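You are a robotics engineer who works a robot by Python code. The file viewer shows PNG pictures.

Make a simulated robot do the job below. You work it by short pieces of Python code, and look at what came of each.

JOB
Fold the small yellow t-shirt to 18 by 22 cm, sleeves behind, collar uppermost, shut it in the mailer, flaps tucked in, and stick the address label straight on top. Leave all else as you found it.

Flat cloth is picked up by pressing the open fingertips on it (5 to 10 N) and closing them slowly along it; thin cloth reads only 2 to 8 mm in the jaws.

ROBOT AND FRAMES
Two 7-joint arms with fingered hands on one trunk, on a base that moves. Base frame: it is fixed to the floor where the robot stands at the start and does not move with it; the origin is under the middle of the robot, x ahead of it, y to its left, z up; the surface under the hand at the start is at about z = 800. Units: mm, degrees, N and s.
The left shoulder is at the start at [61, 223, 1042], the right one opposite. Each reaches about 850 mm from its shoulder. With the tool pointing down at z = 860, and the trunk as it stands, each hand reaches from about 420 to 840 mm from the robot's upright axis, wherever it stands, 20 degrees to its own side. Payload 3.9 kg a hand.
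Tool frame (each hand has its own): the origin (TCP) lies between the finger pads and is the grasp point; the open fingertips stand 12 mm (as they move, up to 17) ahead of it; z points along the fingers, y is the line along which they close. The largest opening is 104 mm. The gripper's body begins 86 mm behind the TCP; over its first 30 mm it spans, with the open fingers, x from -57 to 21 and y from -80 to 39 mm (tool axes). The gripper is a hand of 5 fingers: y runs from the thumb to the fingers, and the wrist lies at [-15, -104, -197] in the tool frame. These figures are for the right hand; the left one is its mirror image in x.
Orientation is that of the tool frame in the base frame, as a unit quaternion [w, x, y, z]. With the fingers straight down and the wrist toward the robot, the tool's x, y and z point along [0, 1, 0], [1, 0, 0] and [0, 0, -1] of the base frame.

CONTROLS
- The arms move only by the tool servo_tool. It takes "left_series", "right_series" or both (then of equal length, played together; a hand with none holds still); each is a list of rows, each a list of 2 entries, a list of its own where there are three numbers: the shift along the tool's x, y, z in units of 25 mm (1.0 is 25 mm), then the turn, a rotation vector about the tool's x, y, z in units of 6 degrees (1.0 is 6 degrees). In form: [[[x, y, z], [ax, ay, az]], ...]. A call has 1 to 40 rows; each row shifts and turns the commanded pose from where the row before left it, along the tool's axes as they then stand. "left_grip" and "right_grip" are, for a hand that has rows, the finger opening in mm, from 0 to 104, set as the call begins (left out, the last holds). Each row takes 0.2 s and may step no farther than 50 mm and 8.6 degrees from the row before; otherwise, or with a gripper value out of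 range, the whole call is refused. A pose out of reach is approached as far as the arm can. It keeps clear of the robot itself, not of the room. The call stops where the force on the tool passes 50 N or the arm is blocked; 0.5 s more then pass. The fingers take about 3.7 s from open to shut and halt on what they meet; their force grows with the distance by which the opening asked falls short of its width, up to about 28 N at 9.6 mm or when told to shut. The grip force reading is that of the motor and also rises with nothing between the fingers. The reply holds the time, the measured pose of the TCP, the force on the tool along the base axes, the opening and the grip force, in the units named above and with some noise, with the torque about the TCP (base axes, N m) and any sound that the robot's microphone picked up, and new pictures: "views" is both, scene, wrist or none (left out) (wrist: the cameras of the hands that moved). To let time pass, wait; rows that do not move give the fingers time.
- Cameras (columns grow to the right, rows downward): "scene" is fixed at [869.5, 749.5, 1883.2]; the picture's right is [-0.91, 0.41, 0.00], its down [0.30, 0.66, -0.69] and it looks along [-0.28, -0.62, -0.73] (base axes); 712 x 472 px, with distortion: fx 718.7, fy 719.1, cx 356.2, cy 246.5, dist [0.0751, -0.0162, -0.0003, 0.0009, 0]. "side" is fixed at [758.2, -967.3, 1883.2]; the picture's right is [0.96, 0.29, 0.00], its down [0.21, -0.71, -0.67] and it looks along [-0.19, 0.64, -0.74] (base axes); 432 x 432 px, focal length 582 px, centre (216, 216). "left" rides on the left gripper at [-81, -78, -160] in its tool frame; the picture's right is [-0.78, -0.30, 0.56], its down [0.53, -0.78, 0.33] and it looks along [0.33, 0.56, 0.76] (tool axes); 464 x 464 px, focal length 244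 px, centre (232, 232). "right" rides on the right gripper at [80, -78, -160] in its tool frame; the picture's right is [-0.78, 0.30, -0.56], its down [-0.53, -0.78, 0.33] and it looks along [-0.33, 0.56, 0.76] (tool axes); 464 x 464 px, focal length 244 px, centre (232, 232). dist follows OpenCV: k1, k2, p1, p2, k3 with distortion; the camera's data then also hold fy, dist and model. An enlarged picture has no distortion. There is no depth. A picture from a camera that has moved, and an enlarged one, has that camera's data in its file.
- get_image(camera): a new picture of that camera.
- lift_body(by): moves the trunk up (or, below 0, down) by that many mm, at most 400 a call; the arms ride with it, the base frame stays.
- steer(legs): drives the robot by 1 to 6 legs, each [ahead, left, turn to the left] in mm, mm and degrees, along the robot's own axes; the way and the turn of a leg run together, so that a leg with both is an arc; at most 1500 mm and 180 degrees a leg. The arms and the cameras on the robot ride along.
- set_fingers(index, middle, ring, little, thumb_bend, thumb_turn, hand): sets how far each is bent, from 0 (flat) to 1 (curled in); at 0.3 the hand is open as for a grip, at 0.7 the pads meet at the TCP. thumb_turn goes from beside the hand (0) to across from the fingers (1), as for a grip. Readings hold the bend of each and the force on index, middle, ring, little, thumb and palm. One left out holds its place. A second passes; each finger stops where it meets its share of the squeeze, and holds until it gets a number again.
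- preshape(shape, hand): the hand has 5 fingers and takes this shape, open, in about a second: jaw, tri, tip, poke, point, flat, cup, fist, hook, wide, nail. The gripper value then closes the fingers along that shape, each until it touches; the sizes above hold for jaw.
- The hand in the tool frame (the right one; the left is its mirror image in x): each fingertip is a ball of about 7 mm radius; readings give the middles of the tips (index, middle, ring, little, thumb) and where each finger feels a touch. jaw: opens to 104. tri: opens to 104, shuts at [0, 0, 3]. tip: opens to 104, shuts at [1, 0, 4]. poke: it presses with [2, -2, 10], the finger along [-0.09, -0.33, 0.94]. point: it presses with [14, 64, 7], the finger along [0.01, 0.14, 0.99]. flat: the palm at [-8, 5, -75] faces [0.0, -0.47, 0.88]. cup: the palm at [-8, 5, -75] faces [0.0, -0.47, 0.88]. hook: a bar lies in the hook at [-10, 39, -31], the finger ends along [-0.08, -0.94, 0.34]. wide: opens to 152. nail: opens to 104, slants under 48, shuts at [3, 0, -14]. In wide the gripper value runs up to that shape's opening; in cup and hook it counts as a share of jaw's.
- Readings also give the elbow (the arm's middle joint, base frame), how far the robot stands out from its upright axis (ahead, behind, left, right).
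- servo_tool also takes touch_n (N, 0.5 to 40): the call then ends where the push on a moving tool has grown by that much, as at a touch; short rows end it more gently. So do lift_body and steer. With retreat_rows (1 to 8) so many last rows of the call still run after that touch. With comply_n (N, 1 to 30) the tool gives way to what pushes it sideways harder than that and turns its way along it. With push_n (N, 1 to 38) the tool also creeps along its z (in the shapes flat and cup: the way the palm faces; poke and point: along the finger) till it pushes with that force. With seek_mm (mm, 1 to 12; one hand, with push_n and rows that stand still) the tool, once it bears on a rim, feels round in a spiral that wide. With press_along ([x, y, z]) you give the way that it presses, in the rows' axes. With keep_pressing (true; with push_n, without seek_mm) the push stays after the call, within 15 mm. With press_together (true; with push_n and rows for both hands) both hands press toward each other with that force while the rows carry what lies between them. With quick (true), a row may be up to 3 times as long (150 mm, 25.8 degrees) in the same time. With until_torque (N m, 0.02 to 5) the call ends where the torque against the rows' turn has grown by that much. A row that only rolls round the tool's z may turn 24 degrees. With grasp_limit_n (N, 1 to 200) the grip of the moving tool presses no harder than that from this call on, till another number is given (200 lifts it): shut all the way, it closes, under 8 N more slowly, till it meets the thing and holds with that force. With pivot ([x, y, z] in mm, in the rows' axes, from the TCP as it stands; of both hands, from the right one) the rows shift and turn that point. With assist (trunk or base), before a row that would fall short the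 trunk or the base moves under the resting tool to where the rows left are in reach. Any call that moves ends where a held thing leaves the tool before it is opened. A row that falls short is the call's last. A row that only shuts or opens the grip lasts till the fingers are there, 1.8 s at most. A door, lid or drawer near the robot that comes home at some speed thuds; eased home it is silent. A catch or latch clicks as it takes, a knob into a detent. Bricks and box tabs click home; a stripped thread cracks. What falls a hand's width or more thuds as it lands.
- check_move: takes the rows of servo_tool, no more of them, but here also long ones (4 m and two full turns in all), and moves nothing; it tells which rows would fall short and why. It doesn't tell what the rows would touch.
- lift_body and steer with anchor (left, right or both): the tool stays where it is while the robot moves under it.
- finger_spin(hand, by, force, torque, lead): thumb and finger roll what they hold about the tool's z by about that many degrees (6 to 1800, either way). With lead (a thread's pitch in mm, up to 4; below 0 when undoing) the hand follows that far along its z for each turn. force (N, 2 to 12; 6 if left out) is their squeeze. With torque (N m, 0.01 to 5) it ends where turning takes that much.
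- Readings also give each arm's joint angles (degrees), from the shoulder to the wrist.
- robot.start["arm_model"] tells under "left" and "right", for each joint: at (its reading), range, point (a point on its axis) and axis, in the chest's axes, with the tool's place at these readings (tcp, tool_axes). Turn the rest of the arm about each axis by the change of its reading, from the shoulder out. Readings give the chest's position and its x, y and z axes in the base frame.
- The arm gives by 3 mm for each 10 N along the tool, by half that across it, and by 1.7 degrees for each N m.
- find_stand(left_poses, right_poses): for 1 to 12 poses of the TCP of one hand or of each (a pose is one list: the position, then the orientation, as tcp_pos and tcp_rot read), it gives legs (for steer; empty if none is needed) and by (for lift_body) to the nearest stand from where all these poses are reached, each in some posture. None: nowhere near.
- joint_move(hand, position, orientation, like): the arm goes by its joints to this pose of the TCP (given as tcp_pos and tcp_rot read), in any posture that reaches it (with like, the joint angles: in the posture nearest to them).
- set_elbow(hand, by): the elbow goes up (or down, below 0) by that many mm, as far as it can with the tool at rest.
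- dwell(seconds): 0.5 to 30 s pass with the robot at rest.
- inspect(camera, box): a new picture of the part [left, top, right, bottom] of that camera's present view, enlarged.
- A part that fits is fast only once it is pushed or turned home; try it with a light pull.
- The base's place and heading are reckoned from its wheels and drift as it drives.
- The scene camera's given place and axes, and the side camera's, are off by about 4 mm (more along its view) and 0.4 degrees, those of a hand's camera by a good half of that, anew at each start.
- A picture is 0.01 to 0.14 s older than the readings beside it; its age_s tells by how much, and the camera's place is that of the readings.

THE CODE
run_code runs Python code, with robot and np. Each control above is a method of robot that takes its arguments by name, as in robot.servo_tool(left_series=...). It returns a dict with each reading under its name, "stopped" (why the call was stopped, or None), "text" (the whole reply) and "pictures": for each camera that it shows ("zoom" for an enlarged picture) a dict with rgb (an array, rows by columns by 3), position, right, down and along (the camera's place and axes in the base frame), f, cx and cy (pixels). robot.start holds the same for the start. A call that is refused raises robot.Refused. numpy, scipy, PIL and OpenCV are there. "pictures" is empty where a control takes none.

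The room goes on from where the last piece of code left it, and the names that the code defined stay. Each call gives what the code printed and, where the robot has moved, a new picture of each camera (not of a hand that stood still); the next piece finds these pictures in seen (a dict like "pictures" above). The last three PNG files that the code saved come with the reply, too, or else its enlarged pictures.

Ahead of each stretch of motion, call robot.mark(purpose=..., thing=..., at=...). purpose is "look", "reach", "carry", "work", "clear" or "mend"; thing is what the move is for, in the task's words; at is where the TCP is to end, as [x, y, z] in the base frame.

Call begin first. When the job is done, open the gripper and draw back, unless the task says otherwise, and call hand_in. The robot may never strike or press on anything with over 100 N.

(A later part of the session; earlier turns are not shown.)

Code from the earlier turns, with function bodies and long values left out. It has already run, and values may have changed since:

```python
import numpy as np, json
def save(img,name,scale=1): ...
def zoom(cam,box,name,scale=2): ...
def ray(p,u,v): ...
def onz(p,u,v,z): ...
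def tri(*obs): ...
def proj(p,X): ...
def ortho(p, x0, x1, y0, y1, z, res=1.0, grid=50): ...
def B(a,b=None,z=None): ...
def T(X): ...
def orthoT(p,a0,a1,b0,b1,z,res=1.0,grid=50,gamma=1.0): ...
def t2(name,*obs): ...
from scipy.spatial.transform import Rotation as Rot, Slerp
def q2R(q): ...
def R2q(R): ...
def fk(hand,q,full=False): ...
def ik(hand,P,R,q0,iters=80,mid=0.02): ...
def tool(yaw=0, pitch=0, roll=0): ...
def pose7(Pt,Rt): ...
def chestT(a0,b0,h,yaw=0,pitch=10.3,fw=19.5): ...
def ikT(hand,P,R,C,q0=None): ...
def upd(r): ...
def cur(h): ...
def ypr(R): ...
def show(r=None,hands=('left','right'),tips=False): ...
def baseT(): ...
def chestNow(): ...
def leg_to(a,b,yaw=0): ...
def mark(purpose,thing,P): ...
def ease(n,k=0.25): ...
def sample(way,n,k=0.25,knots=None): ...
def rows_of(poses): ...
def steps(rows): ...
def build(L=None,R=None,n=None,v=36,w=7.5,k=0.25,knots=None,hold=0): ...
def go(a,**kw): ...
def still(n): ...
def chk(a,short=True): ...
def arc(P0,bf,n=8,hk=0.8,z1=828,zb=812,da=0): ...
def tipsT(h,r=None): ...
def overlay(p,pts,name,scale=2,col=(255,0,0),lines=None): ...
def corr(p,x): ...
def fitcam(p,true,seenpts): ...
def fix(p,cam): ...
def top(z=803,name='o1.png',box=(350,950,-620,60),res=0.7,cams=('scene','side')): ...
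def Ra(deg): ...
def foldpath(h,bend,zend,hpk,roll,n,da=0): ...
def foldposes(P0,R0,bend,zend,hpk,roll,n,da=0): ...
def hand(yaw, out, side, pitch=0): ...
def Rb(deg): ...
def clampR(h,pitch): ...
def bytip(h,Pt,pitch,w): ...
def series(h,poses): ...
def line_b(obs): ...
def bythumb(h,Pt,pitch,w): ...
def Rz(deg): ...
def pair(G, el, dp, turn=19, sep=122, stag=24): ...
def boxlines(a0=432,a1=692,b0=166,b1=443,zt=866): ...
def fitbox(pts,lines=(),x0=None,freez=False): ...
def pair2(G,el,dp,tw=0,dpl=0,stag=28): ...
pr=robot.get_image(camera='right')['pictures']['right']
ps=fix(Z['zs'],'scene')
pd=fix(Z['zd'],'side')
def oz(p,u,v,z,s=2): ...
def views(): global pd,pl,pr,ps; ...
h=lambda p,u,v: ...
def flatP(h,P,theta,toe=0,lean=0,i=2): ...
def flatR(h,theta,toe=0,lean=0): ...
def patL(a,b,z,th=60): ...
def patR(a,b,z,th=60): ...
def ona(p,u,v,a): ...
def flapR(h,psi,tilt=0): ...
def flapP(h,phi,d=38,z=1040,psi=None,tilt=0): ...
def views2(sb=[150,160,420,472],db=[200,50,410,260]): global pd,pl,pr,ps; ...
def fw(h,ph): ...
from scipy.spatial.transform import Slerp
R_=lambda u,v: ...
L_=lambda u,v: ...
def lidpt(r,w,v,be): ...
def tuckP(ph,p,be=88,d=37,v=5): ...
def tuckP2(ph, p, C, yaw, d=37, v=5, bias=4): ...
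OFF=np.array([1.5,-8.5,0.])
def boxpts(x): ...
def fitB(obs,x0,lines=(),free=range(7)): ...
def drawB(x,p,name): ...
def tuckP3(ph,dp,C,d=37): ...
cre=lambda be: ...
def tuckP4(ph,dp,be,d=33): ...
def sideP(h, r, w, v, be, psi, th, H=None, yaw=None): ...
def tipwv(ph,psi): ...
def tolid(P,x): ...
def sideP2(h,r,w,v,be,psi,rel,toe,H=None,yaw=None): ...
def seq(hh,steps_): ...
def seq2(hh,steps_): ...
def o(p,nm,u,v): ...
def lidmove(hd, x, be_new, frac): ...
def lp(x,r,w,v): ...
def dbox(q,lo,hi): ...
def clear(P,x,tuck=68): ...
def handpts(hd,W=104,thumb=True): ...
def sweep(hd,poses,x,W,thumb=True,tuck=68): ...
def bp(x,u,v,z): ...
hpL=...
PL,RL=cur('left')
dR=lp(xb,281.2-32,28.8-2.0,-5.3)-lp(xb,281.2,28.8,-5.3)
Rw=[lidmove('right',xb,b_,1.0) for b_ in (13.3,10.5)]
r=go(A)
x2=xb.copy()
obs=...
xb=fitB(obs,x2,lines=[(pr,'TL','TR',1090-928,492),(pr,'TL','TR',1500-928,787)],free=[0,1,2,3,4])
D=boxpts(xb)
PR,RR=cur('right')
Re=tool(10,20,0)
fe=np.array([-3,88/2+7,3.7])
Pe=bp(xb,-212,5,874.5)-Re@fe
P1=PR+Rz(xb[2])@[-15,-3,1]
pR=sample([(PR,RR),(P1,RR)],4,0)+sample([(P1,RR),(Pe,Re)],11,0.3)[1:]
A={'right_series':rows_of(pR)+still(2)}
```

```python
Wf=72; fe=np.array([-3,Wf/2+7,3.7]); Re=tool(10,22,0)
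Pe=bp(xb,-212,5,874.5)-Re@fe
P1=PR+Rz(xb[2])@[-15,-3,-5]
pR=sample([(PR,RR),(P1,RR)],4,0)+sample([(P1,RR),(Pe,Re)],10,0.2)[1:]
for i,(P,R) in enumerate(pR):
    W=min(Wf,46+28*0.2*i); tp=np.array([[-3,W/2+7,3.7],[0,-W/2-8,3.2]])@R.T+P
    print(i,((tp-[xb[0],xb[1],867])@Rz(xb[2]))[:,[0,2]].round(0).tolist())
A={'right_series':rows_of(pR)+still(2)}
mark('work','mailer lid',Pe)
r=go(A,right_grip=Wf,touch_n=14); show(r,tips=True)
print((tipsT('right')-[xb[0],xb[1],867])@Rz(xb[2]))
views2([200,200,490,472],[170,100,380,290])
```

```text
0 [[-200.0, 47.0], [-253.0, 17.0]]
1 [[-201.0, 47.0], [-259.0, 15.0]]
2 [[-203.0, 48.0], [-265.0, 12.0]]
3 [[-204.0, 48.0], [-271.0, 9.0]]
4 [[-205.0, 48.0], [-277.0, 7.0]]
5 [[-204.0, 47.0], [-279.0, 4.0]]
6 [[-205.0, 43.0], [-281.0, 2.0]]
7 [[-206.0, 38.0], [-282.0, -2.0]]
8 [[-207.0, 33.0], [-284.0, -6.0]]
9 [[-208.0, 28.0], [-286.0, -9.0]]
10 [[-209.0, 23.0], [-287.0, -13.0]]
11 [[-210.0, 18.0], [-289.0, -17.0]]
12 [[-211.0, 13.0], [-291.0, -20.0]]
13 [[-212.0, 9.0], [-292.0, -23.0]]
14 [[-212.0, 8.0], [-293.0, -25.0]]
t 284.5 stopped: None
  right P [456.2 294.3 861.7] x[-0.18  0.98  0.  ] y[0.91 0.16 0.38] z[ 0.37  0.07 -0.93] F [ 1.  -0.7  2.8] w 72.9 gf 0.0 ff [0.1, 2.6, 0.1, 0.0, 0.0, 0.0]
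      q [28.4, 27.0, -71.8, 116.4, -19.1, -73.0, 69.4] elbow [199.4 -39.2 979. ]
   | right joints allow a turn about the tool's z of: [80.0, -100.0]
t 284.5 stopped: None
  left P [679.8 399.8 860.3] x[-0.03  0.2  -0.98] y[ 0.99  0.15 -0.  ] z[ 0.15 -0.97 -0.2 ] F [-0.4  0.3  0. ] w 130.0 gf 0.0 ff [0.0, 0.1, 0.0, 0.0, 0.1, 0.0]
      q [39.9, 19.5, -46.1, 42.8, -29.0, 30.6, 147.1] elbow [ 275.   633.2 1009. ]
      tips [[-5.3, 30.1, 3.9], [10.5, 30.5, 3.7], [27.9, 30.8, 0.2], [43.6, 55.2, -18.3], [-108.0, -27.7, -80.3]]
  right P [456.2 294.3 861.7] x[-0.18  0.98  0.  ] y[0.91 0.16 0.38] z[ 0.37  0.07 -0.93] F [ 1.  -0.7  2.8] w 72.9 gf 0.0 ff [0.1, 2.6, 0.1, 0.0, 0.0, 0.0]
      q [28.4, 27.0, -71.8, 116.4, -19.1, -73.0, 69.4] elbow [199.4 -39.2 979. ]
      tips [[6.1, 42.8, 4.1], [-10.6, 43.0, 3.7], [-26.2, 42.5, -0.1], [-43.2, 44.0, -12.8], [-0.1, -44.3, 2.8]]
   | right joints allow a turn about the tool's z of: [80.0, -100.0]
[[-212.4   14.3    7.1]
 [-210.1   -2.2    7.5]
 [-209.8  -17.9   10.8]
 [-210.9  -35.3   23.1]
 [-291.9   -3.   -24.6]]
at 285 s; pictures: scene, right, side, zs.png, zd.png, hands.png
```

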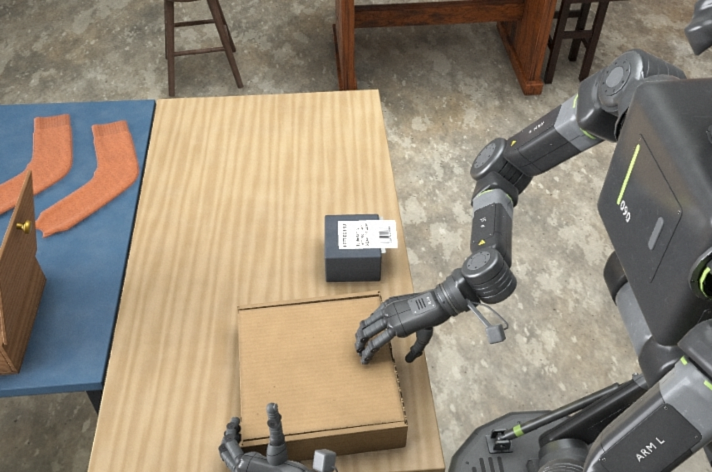

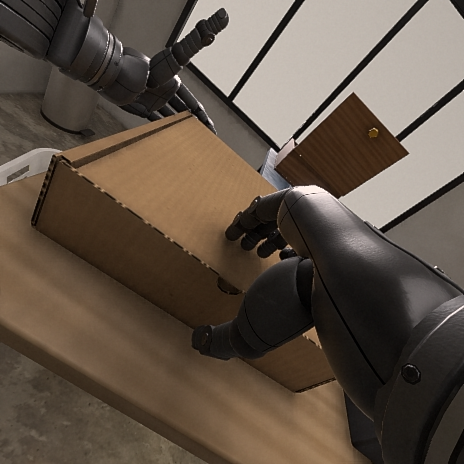

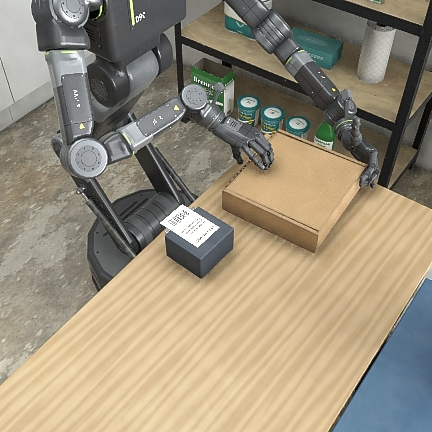

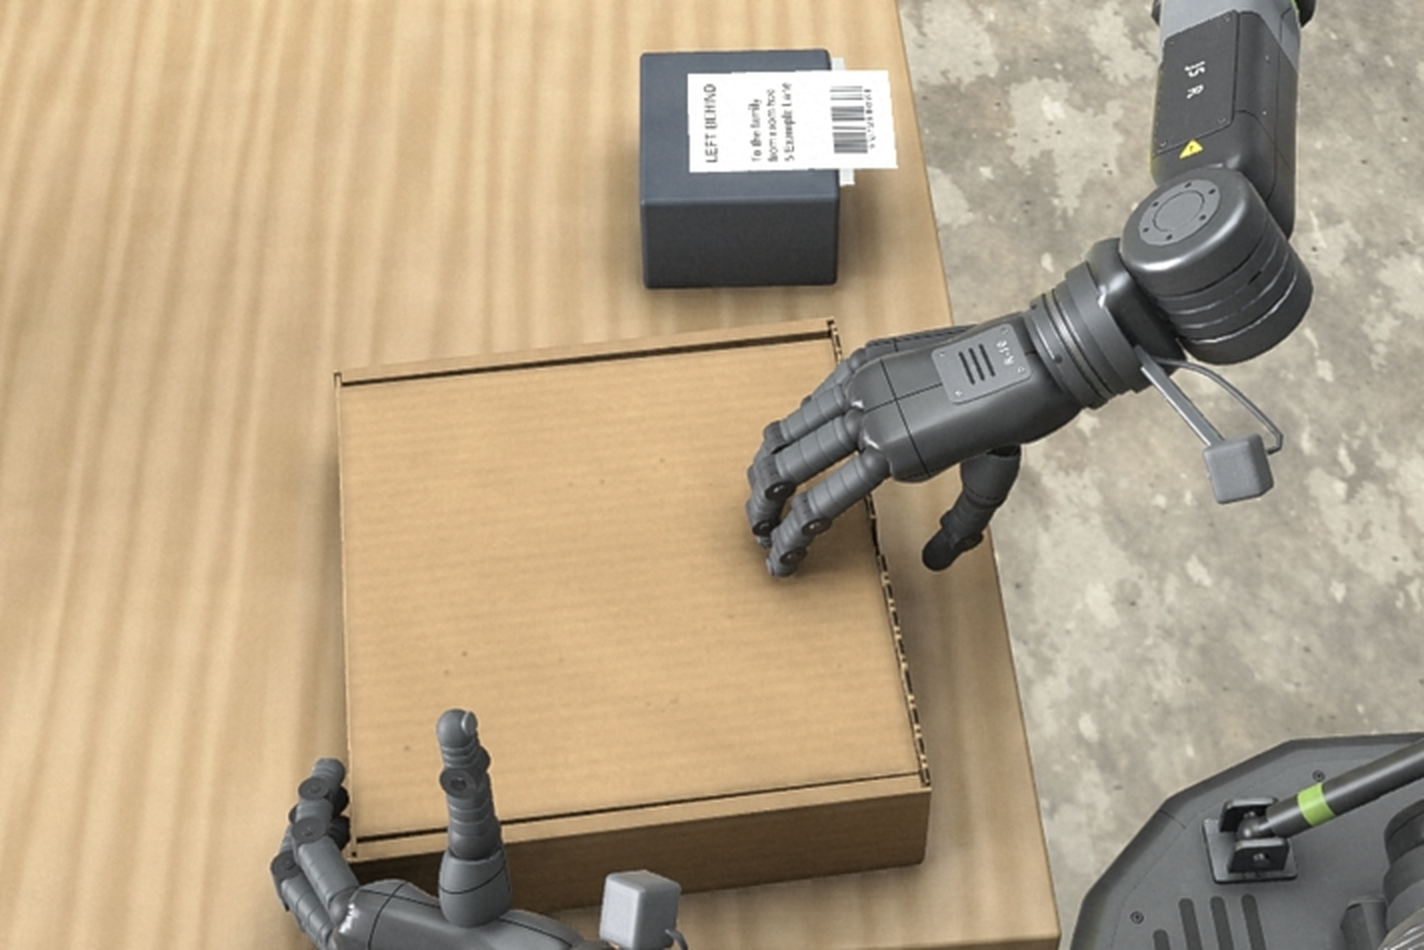

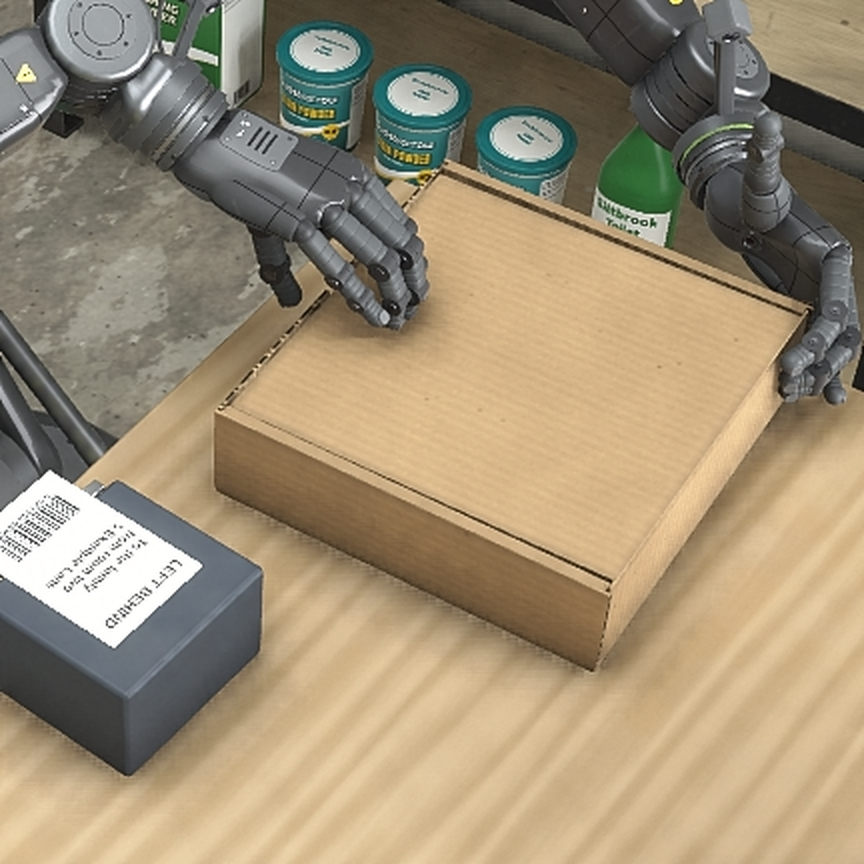

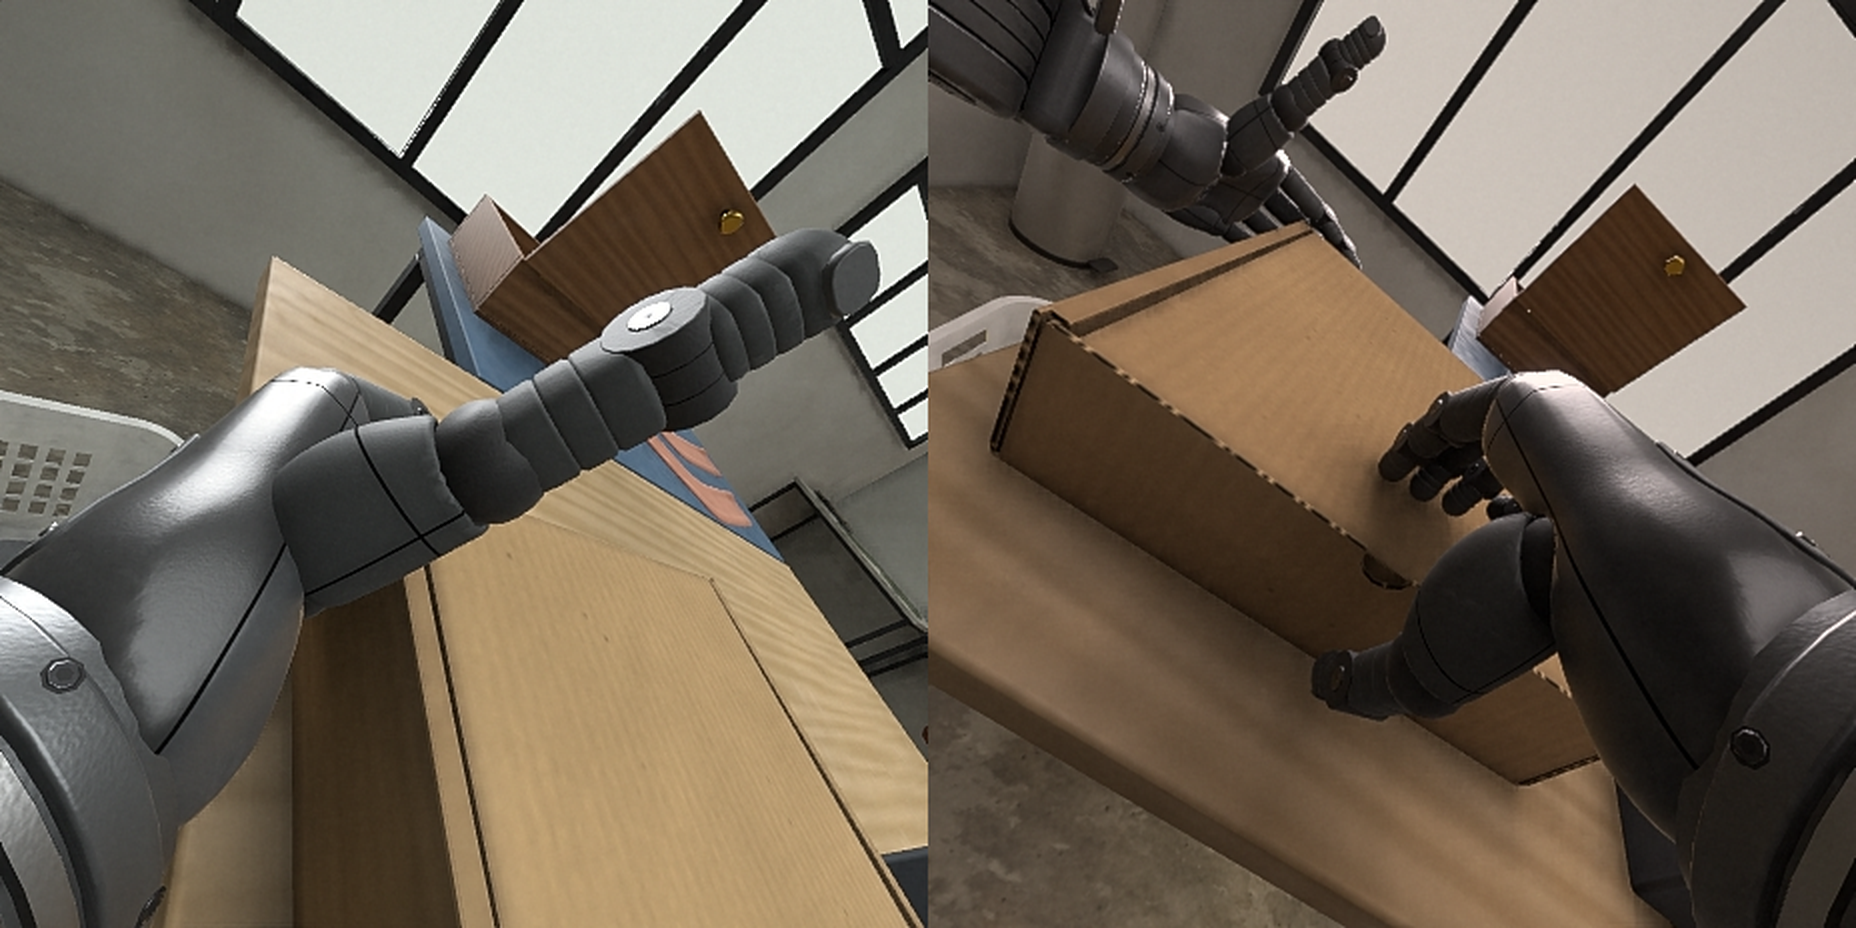

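```python
pa=fix(zoom('scene',[310,200,420,290],'la',2),'scene'); pb=fix(zoom('side',[150,190,250,290],'lb',2),'side')
print(pa['rgb'].shape,pb['rgb'].shape)
```

```text
(475, 712, 3) (432, 432, 3)
at 285 s; pictures: la.png, lb.png
```

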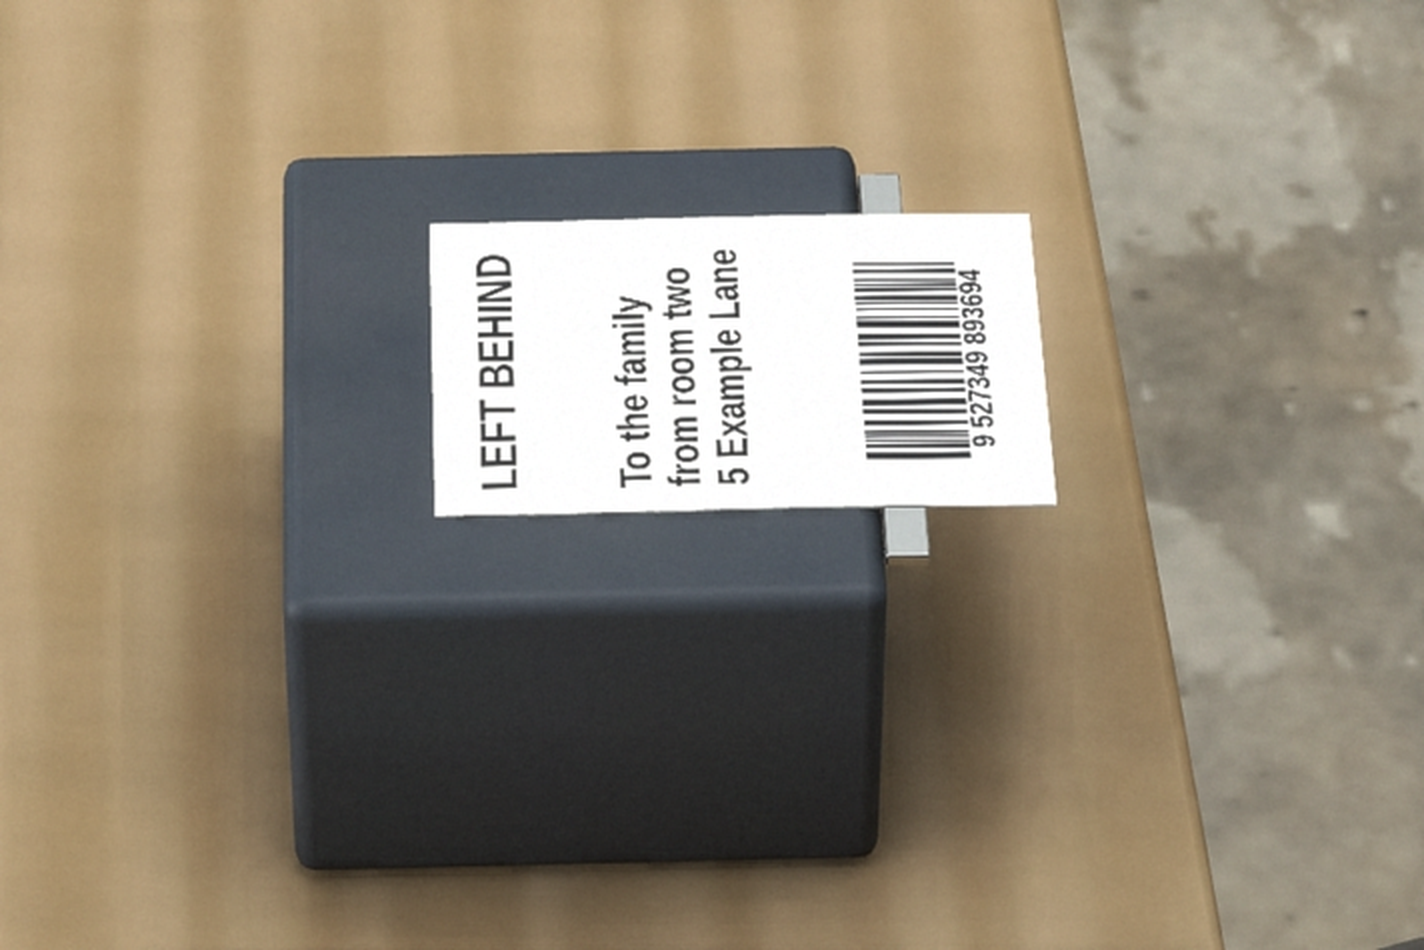

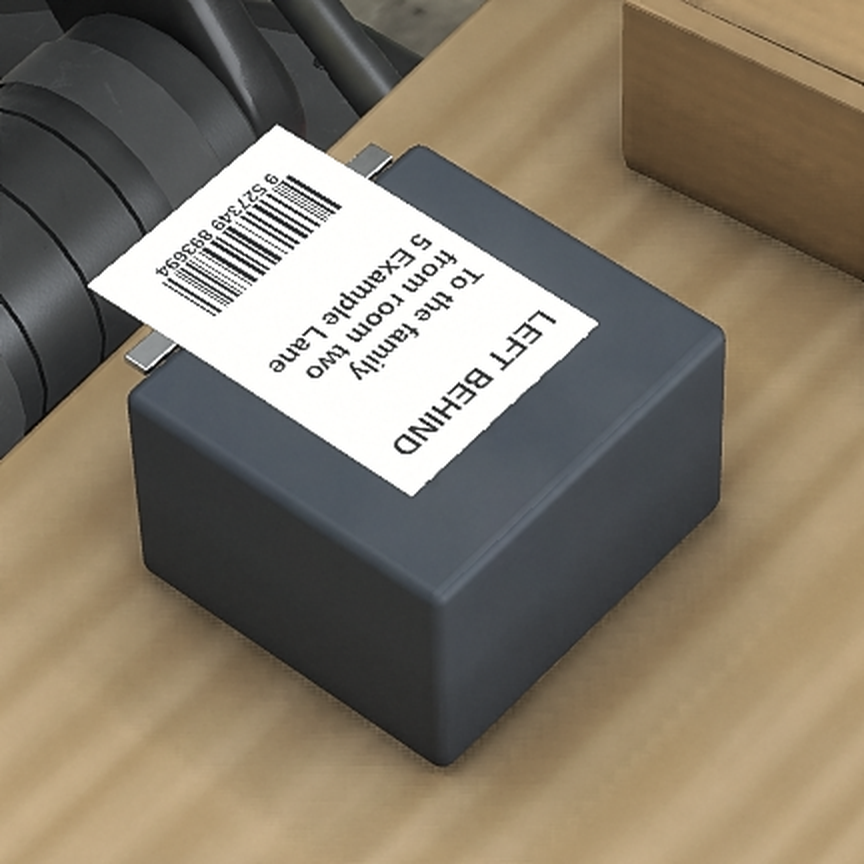

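```python
LB={}
for nm,a_,b_ in [('FL',(435,517),(599,322)),('FR',(429,223),(413,496)),('NL',(1057,505),(277,124)),('NR',(1030,213),(88,285)),('barL',(929,554),(373,144)),('barR',(898,173),(124,355))]:
    LB[nm]=t2(nm,h(pa,*a_),h(pb,*b_))+OFF
print({k:v.round(1).tolist() for k,v in LB.items()})
obs=[o(ps,'BRr',333,373),o(ps,'FRr',833,319),o(ps,'FLr',931,786),o(ps,'FLb',924,861),
     o(pd,'BRr',609,593),o(pd,'BRb',595,671),o(pd,'FRb',216,488),o(pd,'FRr',215,410),o(pd,'FLr',446,158)]
x0=xb.copy(); x0[3]=0; x0[4]=90
xb=fitB(obs,x0,free=[0,1,2])
for nm,a_,b_ in [('lidFR',(829,339),(236,404)),('lidFL',(918,771),(441,171)),('lidBR',(342,386),(611,581))]: t2(nm,h(ps,*a_),h(pd,*b_))
print(robot.start.keys())
```

```text
FL T [525.2  54.  874.7] err [0.4, 0.4]
FR T [521.9 -22.2 874.9] err [0.6, 0.6]
NL T [411.3  59.4 874.1] err [0.3, 0.3]
NR T [407.7 -16.6 874.2] err [0.4, 0.4]
barL T [436.3  69.6 873.6] err [0.7, 0.7]
barR T [431.4 -29.7 874.1] err [0.3, 0.3]
{'FL': [526.7, 45.5, 874.7], 'FR': [523.4, -30.7, 874.9], 'NL': [412.8, 50.9, 874.1], 'NR': [409.2, -25.1, 874.2], 'barL': [437.8, 61.1, 873.6], 'barR': [432.9, -38.2, 874.1]}
Ha,Hb,yaw,beta,tuck,flapL,flapR [707.9, 305.4, 3.5, 0.0, 90.0, 95.0, 95.0] res [1, 2, -1, 2, 0, 4, 0, 1, 0, 3, -1, 0, -2, 1, 0, 3, -4, 4]
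lidFR T [460.8 172.8 867.3] err [1.4, 1.4]
lidFL T [444.2 426.7 867.6] err [0.1, 0.1]
lidBR T [711.6 184.4 868.4] err [0.4, 0.4]
dict_keys(['stopped', 'text', 'time_s', 'left_tcp_pos', 'left_tcp_rot', 'left_contact_force', 'left_torque', 'left_width', 'left_gripper_force', 'left_shape', 'left_bend', 'left_finger forces', 'left_fingertips', 'left_joint angles', 'left_elbow', 'right_tcp_pos', 'right_tcp_rot', 'right_contact_force', 'right_torque', 'right_width', 'right_gripper_force', 'right_shape', 'right_bend', 'right_finger forces', 'right_fingertips', 'right_joint angles', 'right_elbow', 'trunk travel left (down, up)', 'robot x, y, heading', 'stands out', 'chest position', 'chest axes', 'pictures', 'arm_model'])
at 285 s; pictures: none, as the robot has not moved
```

```python
PL,RL=cur('left'); PR,RR=cur('right')
lyaw=np.degrees(np.arctan2(*( (LB['FL']+LB['FR']-LB['NL']-LB['NR'])[[1,0]]))); Nc=(LB['NL']+LB['NR'])/2; print(lyaw,Nc)
Rg=tool(lyaw,85,0); Pg=Nc+Rz(lyaw)@[8.5,1,0.3]; Ppg=Pg+Rz(lyaw)@[-32,0,0]
sl=Slerp([0,1],Rot.from_matrix([RR,Rg]))
wr=[(PR+[-8,-6,28],sl(0.08).as_matrix()),(np.array([398,190,905.]),sl(0.5).as_matrix()),(np.array([368,60,882.]),sl(0.92).as_matrix()),(Ppg,Rg)]
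pR=sample([(PR,RR)]+wr,20,0.2,knots=[0,45,165,290,360])
xs=xb.copy()
def clear2(P):
    c=clear(P,xs,90); c[:,3]=np.minimum(dbox(P,[440,-56,800],[556,66,874]),dbox(P,[409,-39,872],[450,62,875])); return c[:,2:]
def sweep2(hd,poses,W=None,hp=None):
    for i,(P,R) in enumerate(poses):
        q=hp if hp is not None else handpts(hd,W[i]); c=clear2(q[:,:3]@R.T+P)-q[:,3:4]; print(i,P.round(0),'box,disp,table',c.min(0).round(0),c.argmin(0))
sweep2('right',pR,[max(30,72-5.6*i) for i in range(21)])
hpL[-2]=[-108,-28,-80,8]
Rl=tool(xb[2]-62,33,0); 
tl=np.array([[-5.3,30.1,3.9],[10.5,30.5,3.7],[27.9,30.8,0.2]])
for ro in (-6,6): print(ro,(tl@tool(0,33,ro).T)[:,2].round(1))
```

```text
-2.763690053624239 [411.   12.9 874.2]
0 [456. 294. 862.] box,disp,table [ -1. 183.  34.] [ 1  8 12]
1 [455. 294. 866.] box,disp,table [  3. 185.  39.] [ 0  8 12]
2 [454. 293. 874.] box,disp,table [ 10. 185.  48.] [ 0  3 12]
3 [451. 291. 884.] box,disp,table [ 20. 184.  58.] [ 0  3 12]
4 [447. 287. 891.] box,disp,table [ 23. 181.  65.] [12  3 12]
5 [439. 277. 895.] box,disp,table [ 28. 171.  69.] [12  3 12]
6 [430. 260. 899.] box,disp,table [ 35. 156.  72.] [12  3 12]
7 [419. 240. 902.] box,disp,table [ 42. 137.  76.] [ 0  3 12]
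8 [409. 218. 904.] box,disp,table [ 49. 120.  77.] [ 0  3 12]
9 [400. 196. 905.] box,disp,table [ 57. 102.  77.] [ 0  3 12]
10 [393. 175. 904.] box,disp,table [63. 85. 76.] [ 0  3 12]
11 [386. 152. 901.] box,disp,table [69. 69. 72.] [ 0  3 12]
12 [379. 128. 897.] box,disp,table [75. 53. 68.] [ 0  2 12]
13 [374. 103. 891.] box,disp,table [87. 41. 63.] [ 0  2 12]
14 [370.  81. 886.] box,disp,table [101.  36.  58.] [ 0  1 12]
15 [368.  61. 882.] box,disp,table [115.  36.  54.] [ 0  0 12]
16 [370.  45. 879.] box,disp,table [125.  33.  51.] [ 0  0 12]
17 [375.  32. 877.] box,disp,table [132.  28.  48.] [ 0  0 12]
18 [381.  23. 876.] box,disp,table [137.  23.  46.] [ 0  0 12]
19 [385.  18. 875.] box,disp,table [139.  20.  44.] [ 0  0 13]
20 [388.  15. 874.] box,disp,table [141.  18.  42.] [ 0  0 13]
-6 [13.6 12.6 14.2]
6 [12.7 14.4 19.1]
at 285 s; pictures: none, as the robot has not moved
```

```python
Rl=tool(xb[2]-55,33,-6); mt=tl[1]
Pl=bp(xb,-92,75,867+55)-Rl@mt
sl2=Slerp([0,1],Rot.from_matrix([RL,Rl])); print(np.degrees((Rot.from_matrix(RL).inv()*Rot.from_matrix(Rl)).magnitude()))
tipL=tipsT('left')[1]
wl=[(PL+[8,6,14],RL),(tipL+[8,8,70]-sl2(0.2).as_matrix()@mt,sl2(0.2).as_matrix()),(bp(xb,-45,100,867+72)-sl2(0.7).as_matrix()@mt,sl2(0.7).as_matrix()),(Pl,Rl)]
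pL=sample([(PL,RL)]+wl,20,0.2,knots=[0,25,100,230,320])
sweep2('left',pL,hp=hpL)
A={'left_series':rows_of(pL),'right_series':rows_of(pR)}; chk(A)
```

```text
82.17337010226511
0 [680. 400. 860.] box,disp,table [ -0. 361.  15.] [2 0 3]
1 [682. 401. 863.] box,disp,table [  2. 363.  17.] [2 0 3]
2 [686. 404. 868.] box,disp,table [  6. 367.  22.] [2 0 3]
3 [688. 406. 876.] box,disp,table [  8. 370.  30.] [2 0 3]
4 [688. 407. 889.] box,disp,table [ 10. 370.  47.] [2 0 3]
5 [687. 409. 905.] box,disp,table [ 16. 371.  68.] [2 0 3]
6 [687. 409. 918.] box,disp,table [ 29. 372.  86.] [2 0 3]
7 [686. 410. 924.] box,disp,table [ 36. 372.  97.] [2 0 3]
8 [683. 410. 926.] box,disp,table [ 40. 369. 104.] [2 0 2]
9 [675. 410. 928.] box,disp,table [ 43. 365. 109.] [2 0 2]
10 [666. 410. 929.] box,disp,table [ 46. 359. 113.] [2 0 2]
11 [655. 410. 930.] box,disp,table [ 50. 353. 117.] [2 0 2]
12 [643. 411. 930.] box,disp,table [ 54. 347. 121.] [2 0 2]
13 [632. 411. 931.] box,disp,table [ 58. 342. 125.] [2 0 2]
14 [623. 410. 930.] box,disp,table [ 61. 337. 128.] [2 0 2]
15 [615. 408. 928.] box,disp,table [ 61. 331. 128.] [2 0 2]
16 [606. 404. 924.] box,disp,table [ 59. 322. 126.] [2 0 2]
17 [598. 399. 919.] box,disp,table [ 56. 313. 123.] [2 0 2]
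18 [592. 395. 914.] box,disp,table [ 52. 306. 119.] [1 0 1]
19 [588. 392. 911.] box,disp,table [ 49. 301. 116.] [1 0 1]
20 [586. 390. 909.] box,disp,table [ 48. 299. 115.] [1 0 1]
{'left_series': (20, array([16.3,  6.1])), 'right_series': (20, array([25.9,  4.9]))} every row is in reach
at 285 s; pictures: scene, side
```

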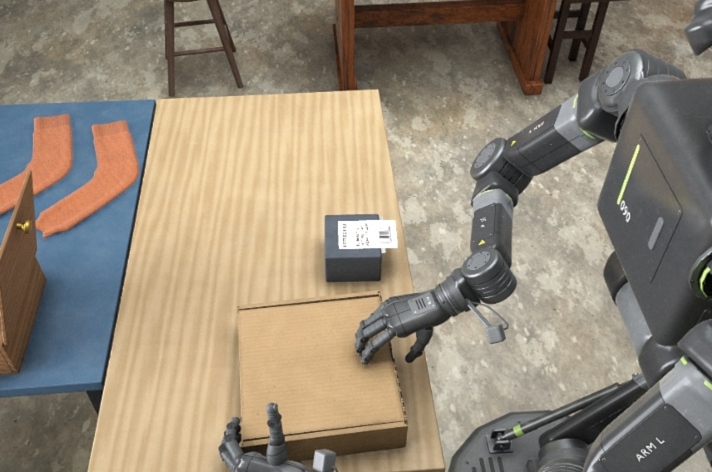

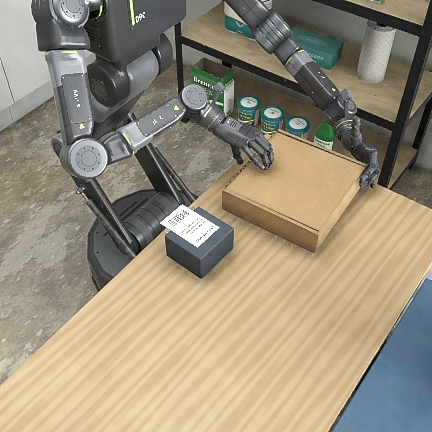

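```python
Pl=bp(xb,-92,115,867+48)-Rl@mt
wl=[(PL+[8,6,14],RL),(tipL+[6,10,62]-sl2(0.2).as_matrix()@mt,sl2(0.2).as_matrix()),(bp(xb,-45,120,867+58)-sl2(0.7).as_matrix()@mt,sl2(0.7).as_matrix()),(Pl,Rl)]
pL=sample([(PL,RL)]+wl,20,0.2,knots=[0,25,100,230,320])
A={'left_series':rows_of(pL),'right_series':rows_of(pR)}; chk(A)
mark('reach','address label',Pg)
r=go(A,right_grip=30); show(r,tips=True)
views2([200,180,490,472],[130,100,380,300])
```

```text
{'left_series': (20, array([14.1,  6.1])), 'right_series': (20, array([25.9,  4.9]))} every row is in reach
t 289.8 stopped: None
  left P [583.1 429.9 902.4] x[ 0.81  0.57 -0.09] y[ 0.52 -0.66  0.54] z[ 0.26 -0.49 -0.84] F [-0.4 -0.   0. ] w 130.0 gf 0.0 ff [0.1, 0.0, 0.1, 0.1, 0.0, 0.0]
      q [41.6, 44.8, -58.4, 85.3, -62.0, 24.2, 119.7] elbow [ 235.2  757.1 1066. ]
  right P [386.9  15.1 873.7] x[ 0.05  1.   -0.  ] y[ 0.09 -0.    1.  ] z[ 0.99 -0.05 -0.09] F [ 0.4 -0.6  0. ] w 29.0 gf 0.1 ff [0.0, 0.0, 0.0, 0.1, 0.0, 0.0]
      q [7.1, 51.6, -77.0, 88.9, -103.8, -98.0, 142.5] elbow [  81.3 -150.3 1026. ]
   | left joints allow a turn about the tool's z of: [280.0, -10.0]
   | right joints allow a turn about the tool's z of: [40.0, -120.0]
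t 289.8 stopped: None
  left P [583.1 429.9 902.4] x[ 0.81  0.57 -0.09] y[ 0.52 -0.66  0.54] z[ 0.26 -0.49 -0.84] F [-0.4 -0.   0. ] w 130.0 gf 0.0 ff [0.1, 0.0, 0.1, 0.1, 0.0, 0.0]
      q [41.6, 44.8, -58.4, 85.3, -62.0, 24.2, 119.7] elbow [ 235.2  757.1 1066. ]
      tips [[-5.3, 30.1, 3.9], [10.5, 30.5, 3.7], [27.9, 30.8, 0.2], [43.6, 55.2, -18.3], [-108.0, -27.7, -80.3]]
  right P [386.9  15.1 873.7] x[ 0.05  1.   -0.  ] y[ 0.09 -0.    1.  ] z[ 0.99 -0.05 -0.09] F [ 0.4 -0.6  0. ] w 29.0 gf 0.1 ff [0.0, 0.0, 0.0, 0.1, 0.0, 0.0]
      q [7.1, 51.6, -77.0, 88.9, -103.8, -98.0, 142.5] elbow [  81.3 -150.3 1026. ]
      tips [[6.0, 22.6, 3.8], [-10.0, 21.6, 4.4], [-27.2, 21.7, 0.2], [-42.0, 23.4, -11.9], [0.0, -24.0, 2.9]]
   | left joints allow a turn about the tool's z of: [280.0, -10.0]
   | right joints allow a turn about the tool's z of: [40.0, -120.0]
at 290 s; pictures: scene, right, left, side, zs.png, zd.png, hands.png
```

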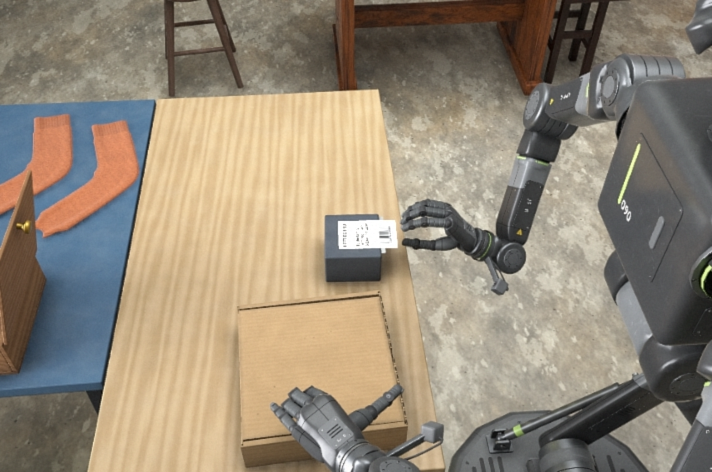

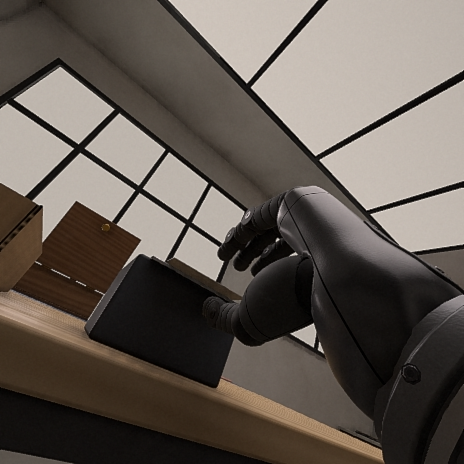

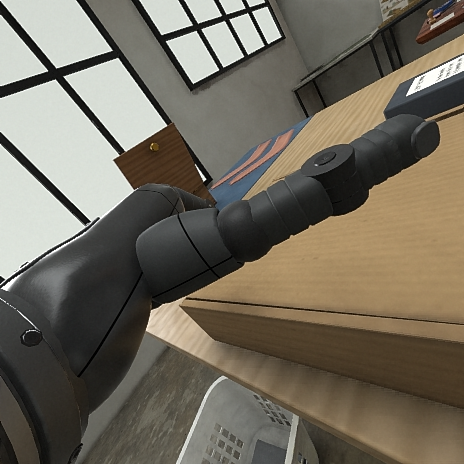

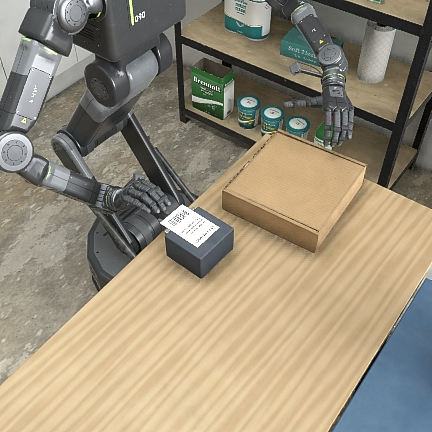

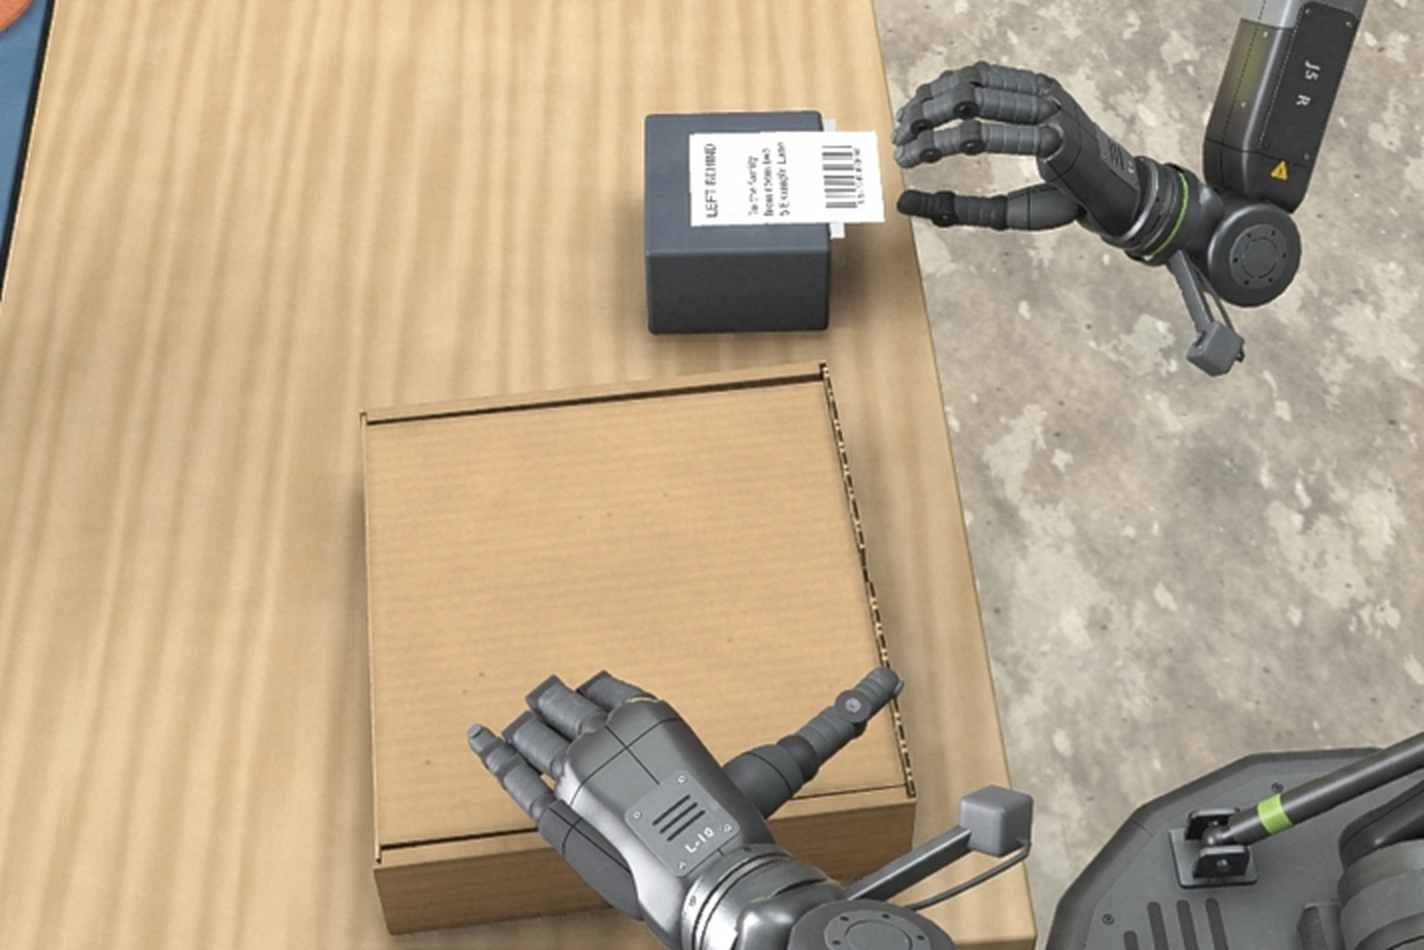

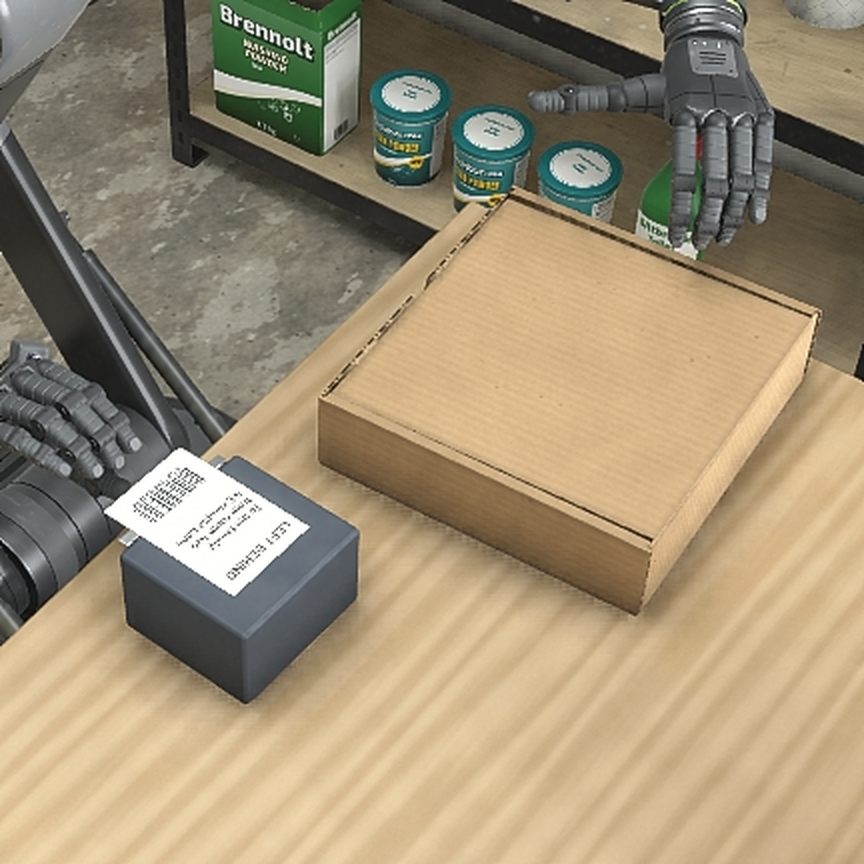

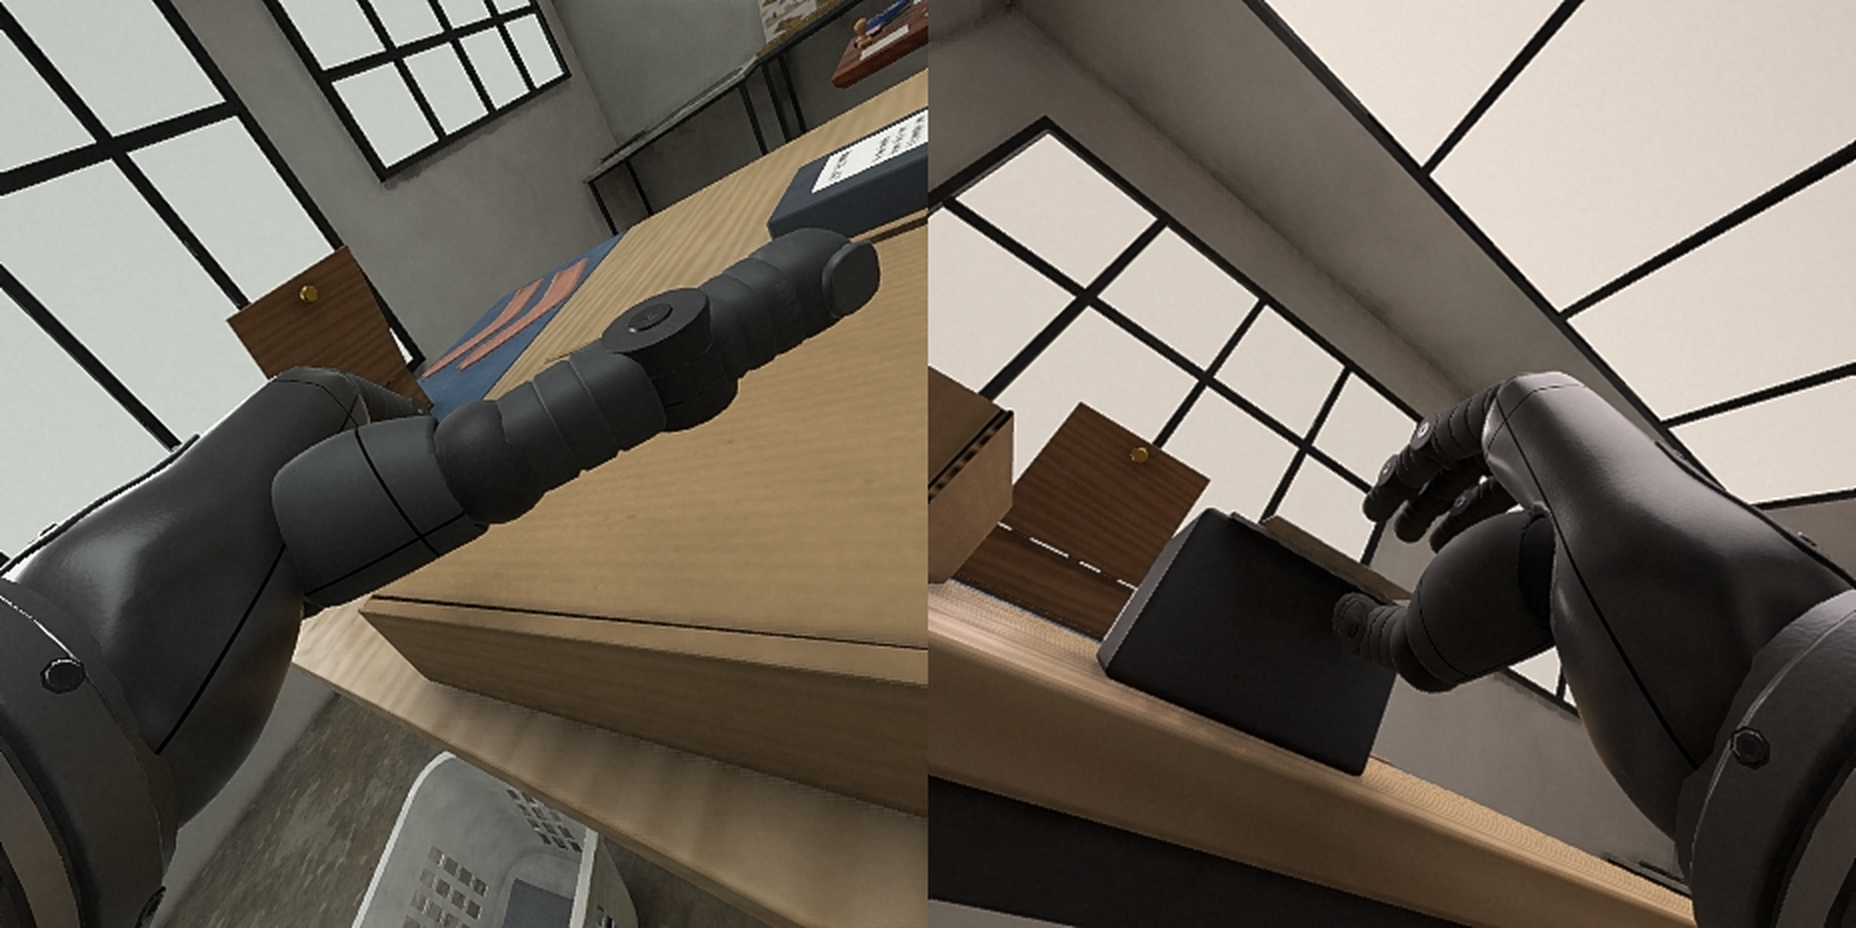

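```python
prz=zoom('right',[130,200,290,360],'rz',2)
overlay(prz,[LB['NL'],LB['NR'],LB['barL'],LB['barR']]+list(tipsT('right')),'o1.png',2,lines=[[LB['FL'],LB['NL'],LB['NR'],LB['FR']]])
pa=fix(zoom('scene',[350,190,460,270],'la',2),'scene'); pb=fix(zoom('side',[120,170,200,250],'lb',2),'side')
overlay(pa,tipsT('right')-OFF,'o2.png',2); overlay(pb,tipsT('right')-OFF,'o3.png',2)
```

```text
at 290 s; pictures: lb.png, o2.png, o3.png
```

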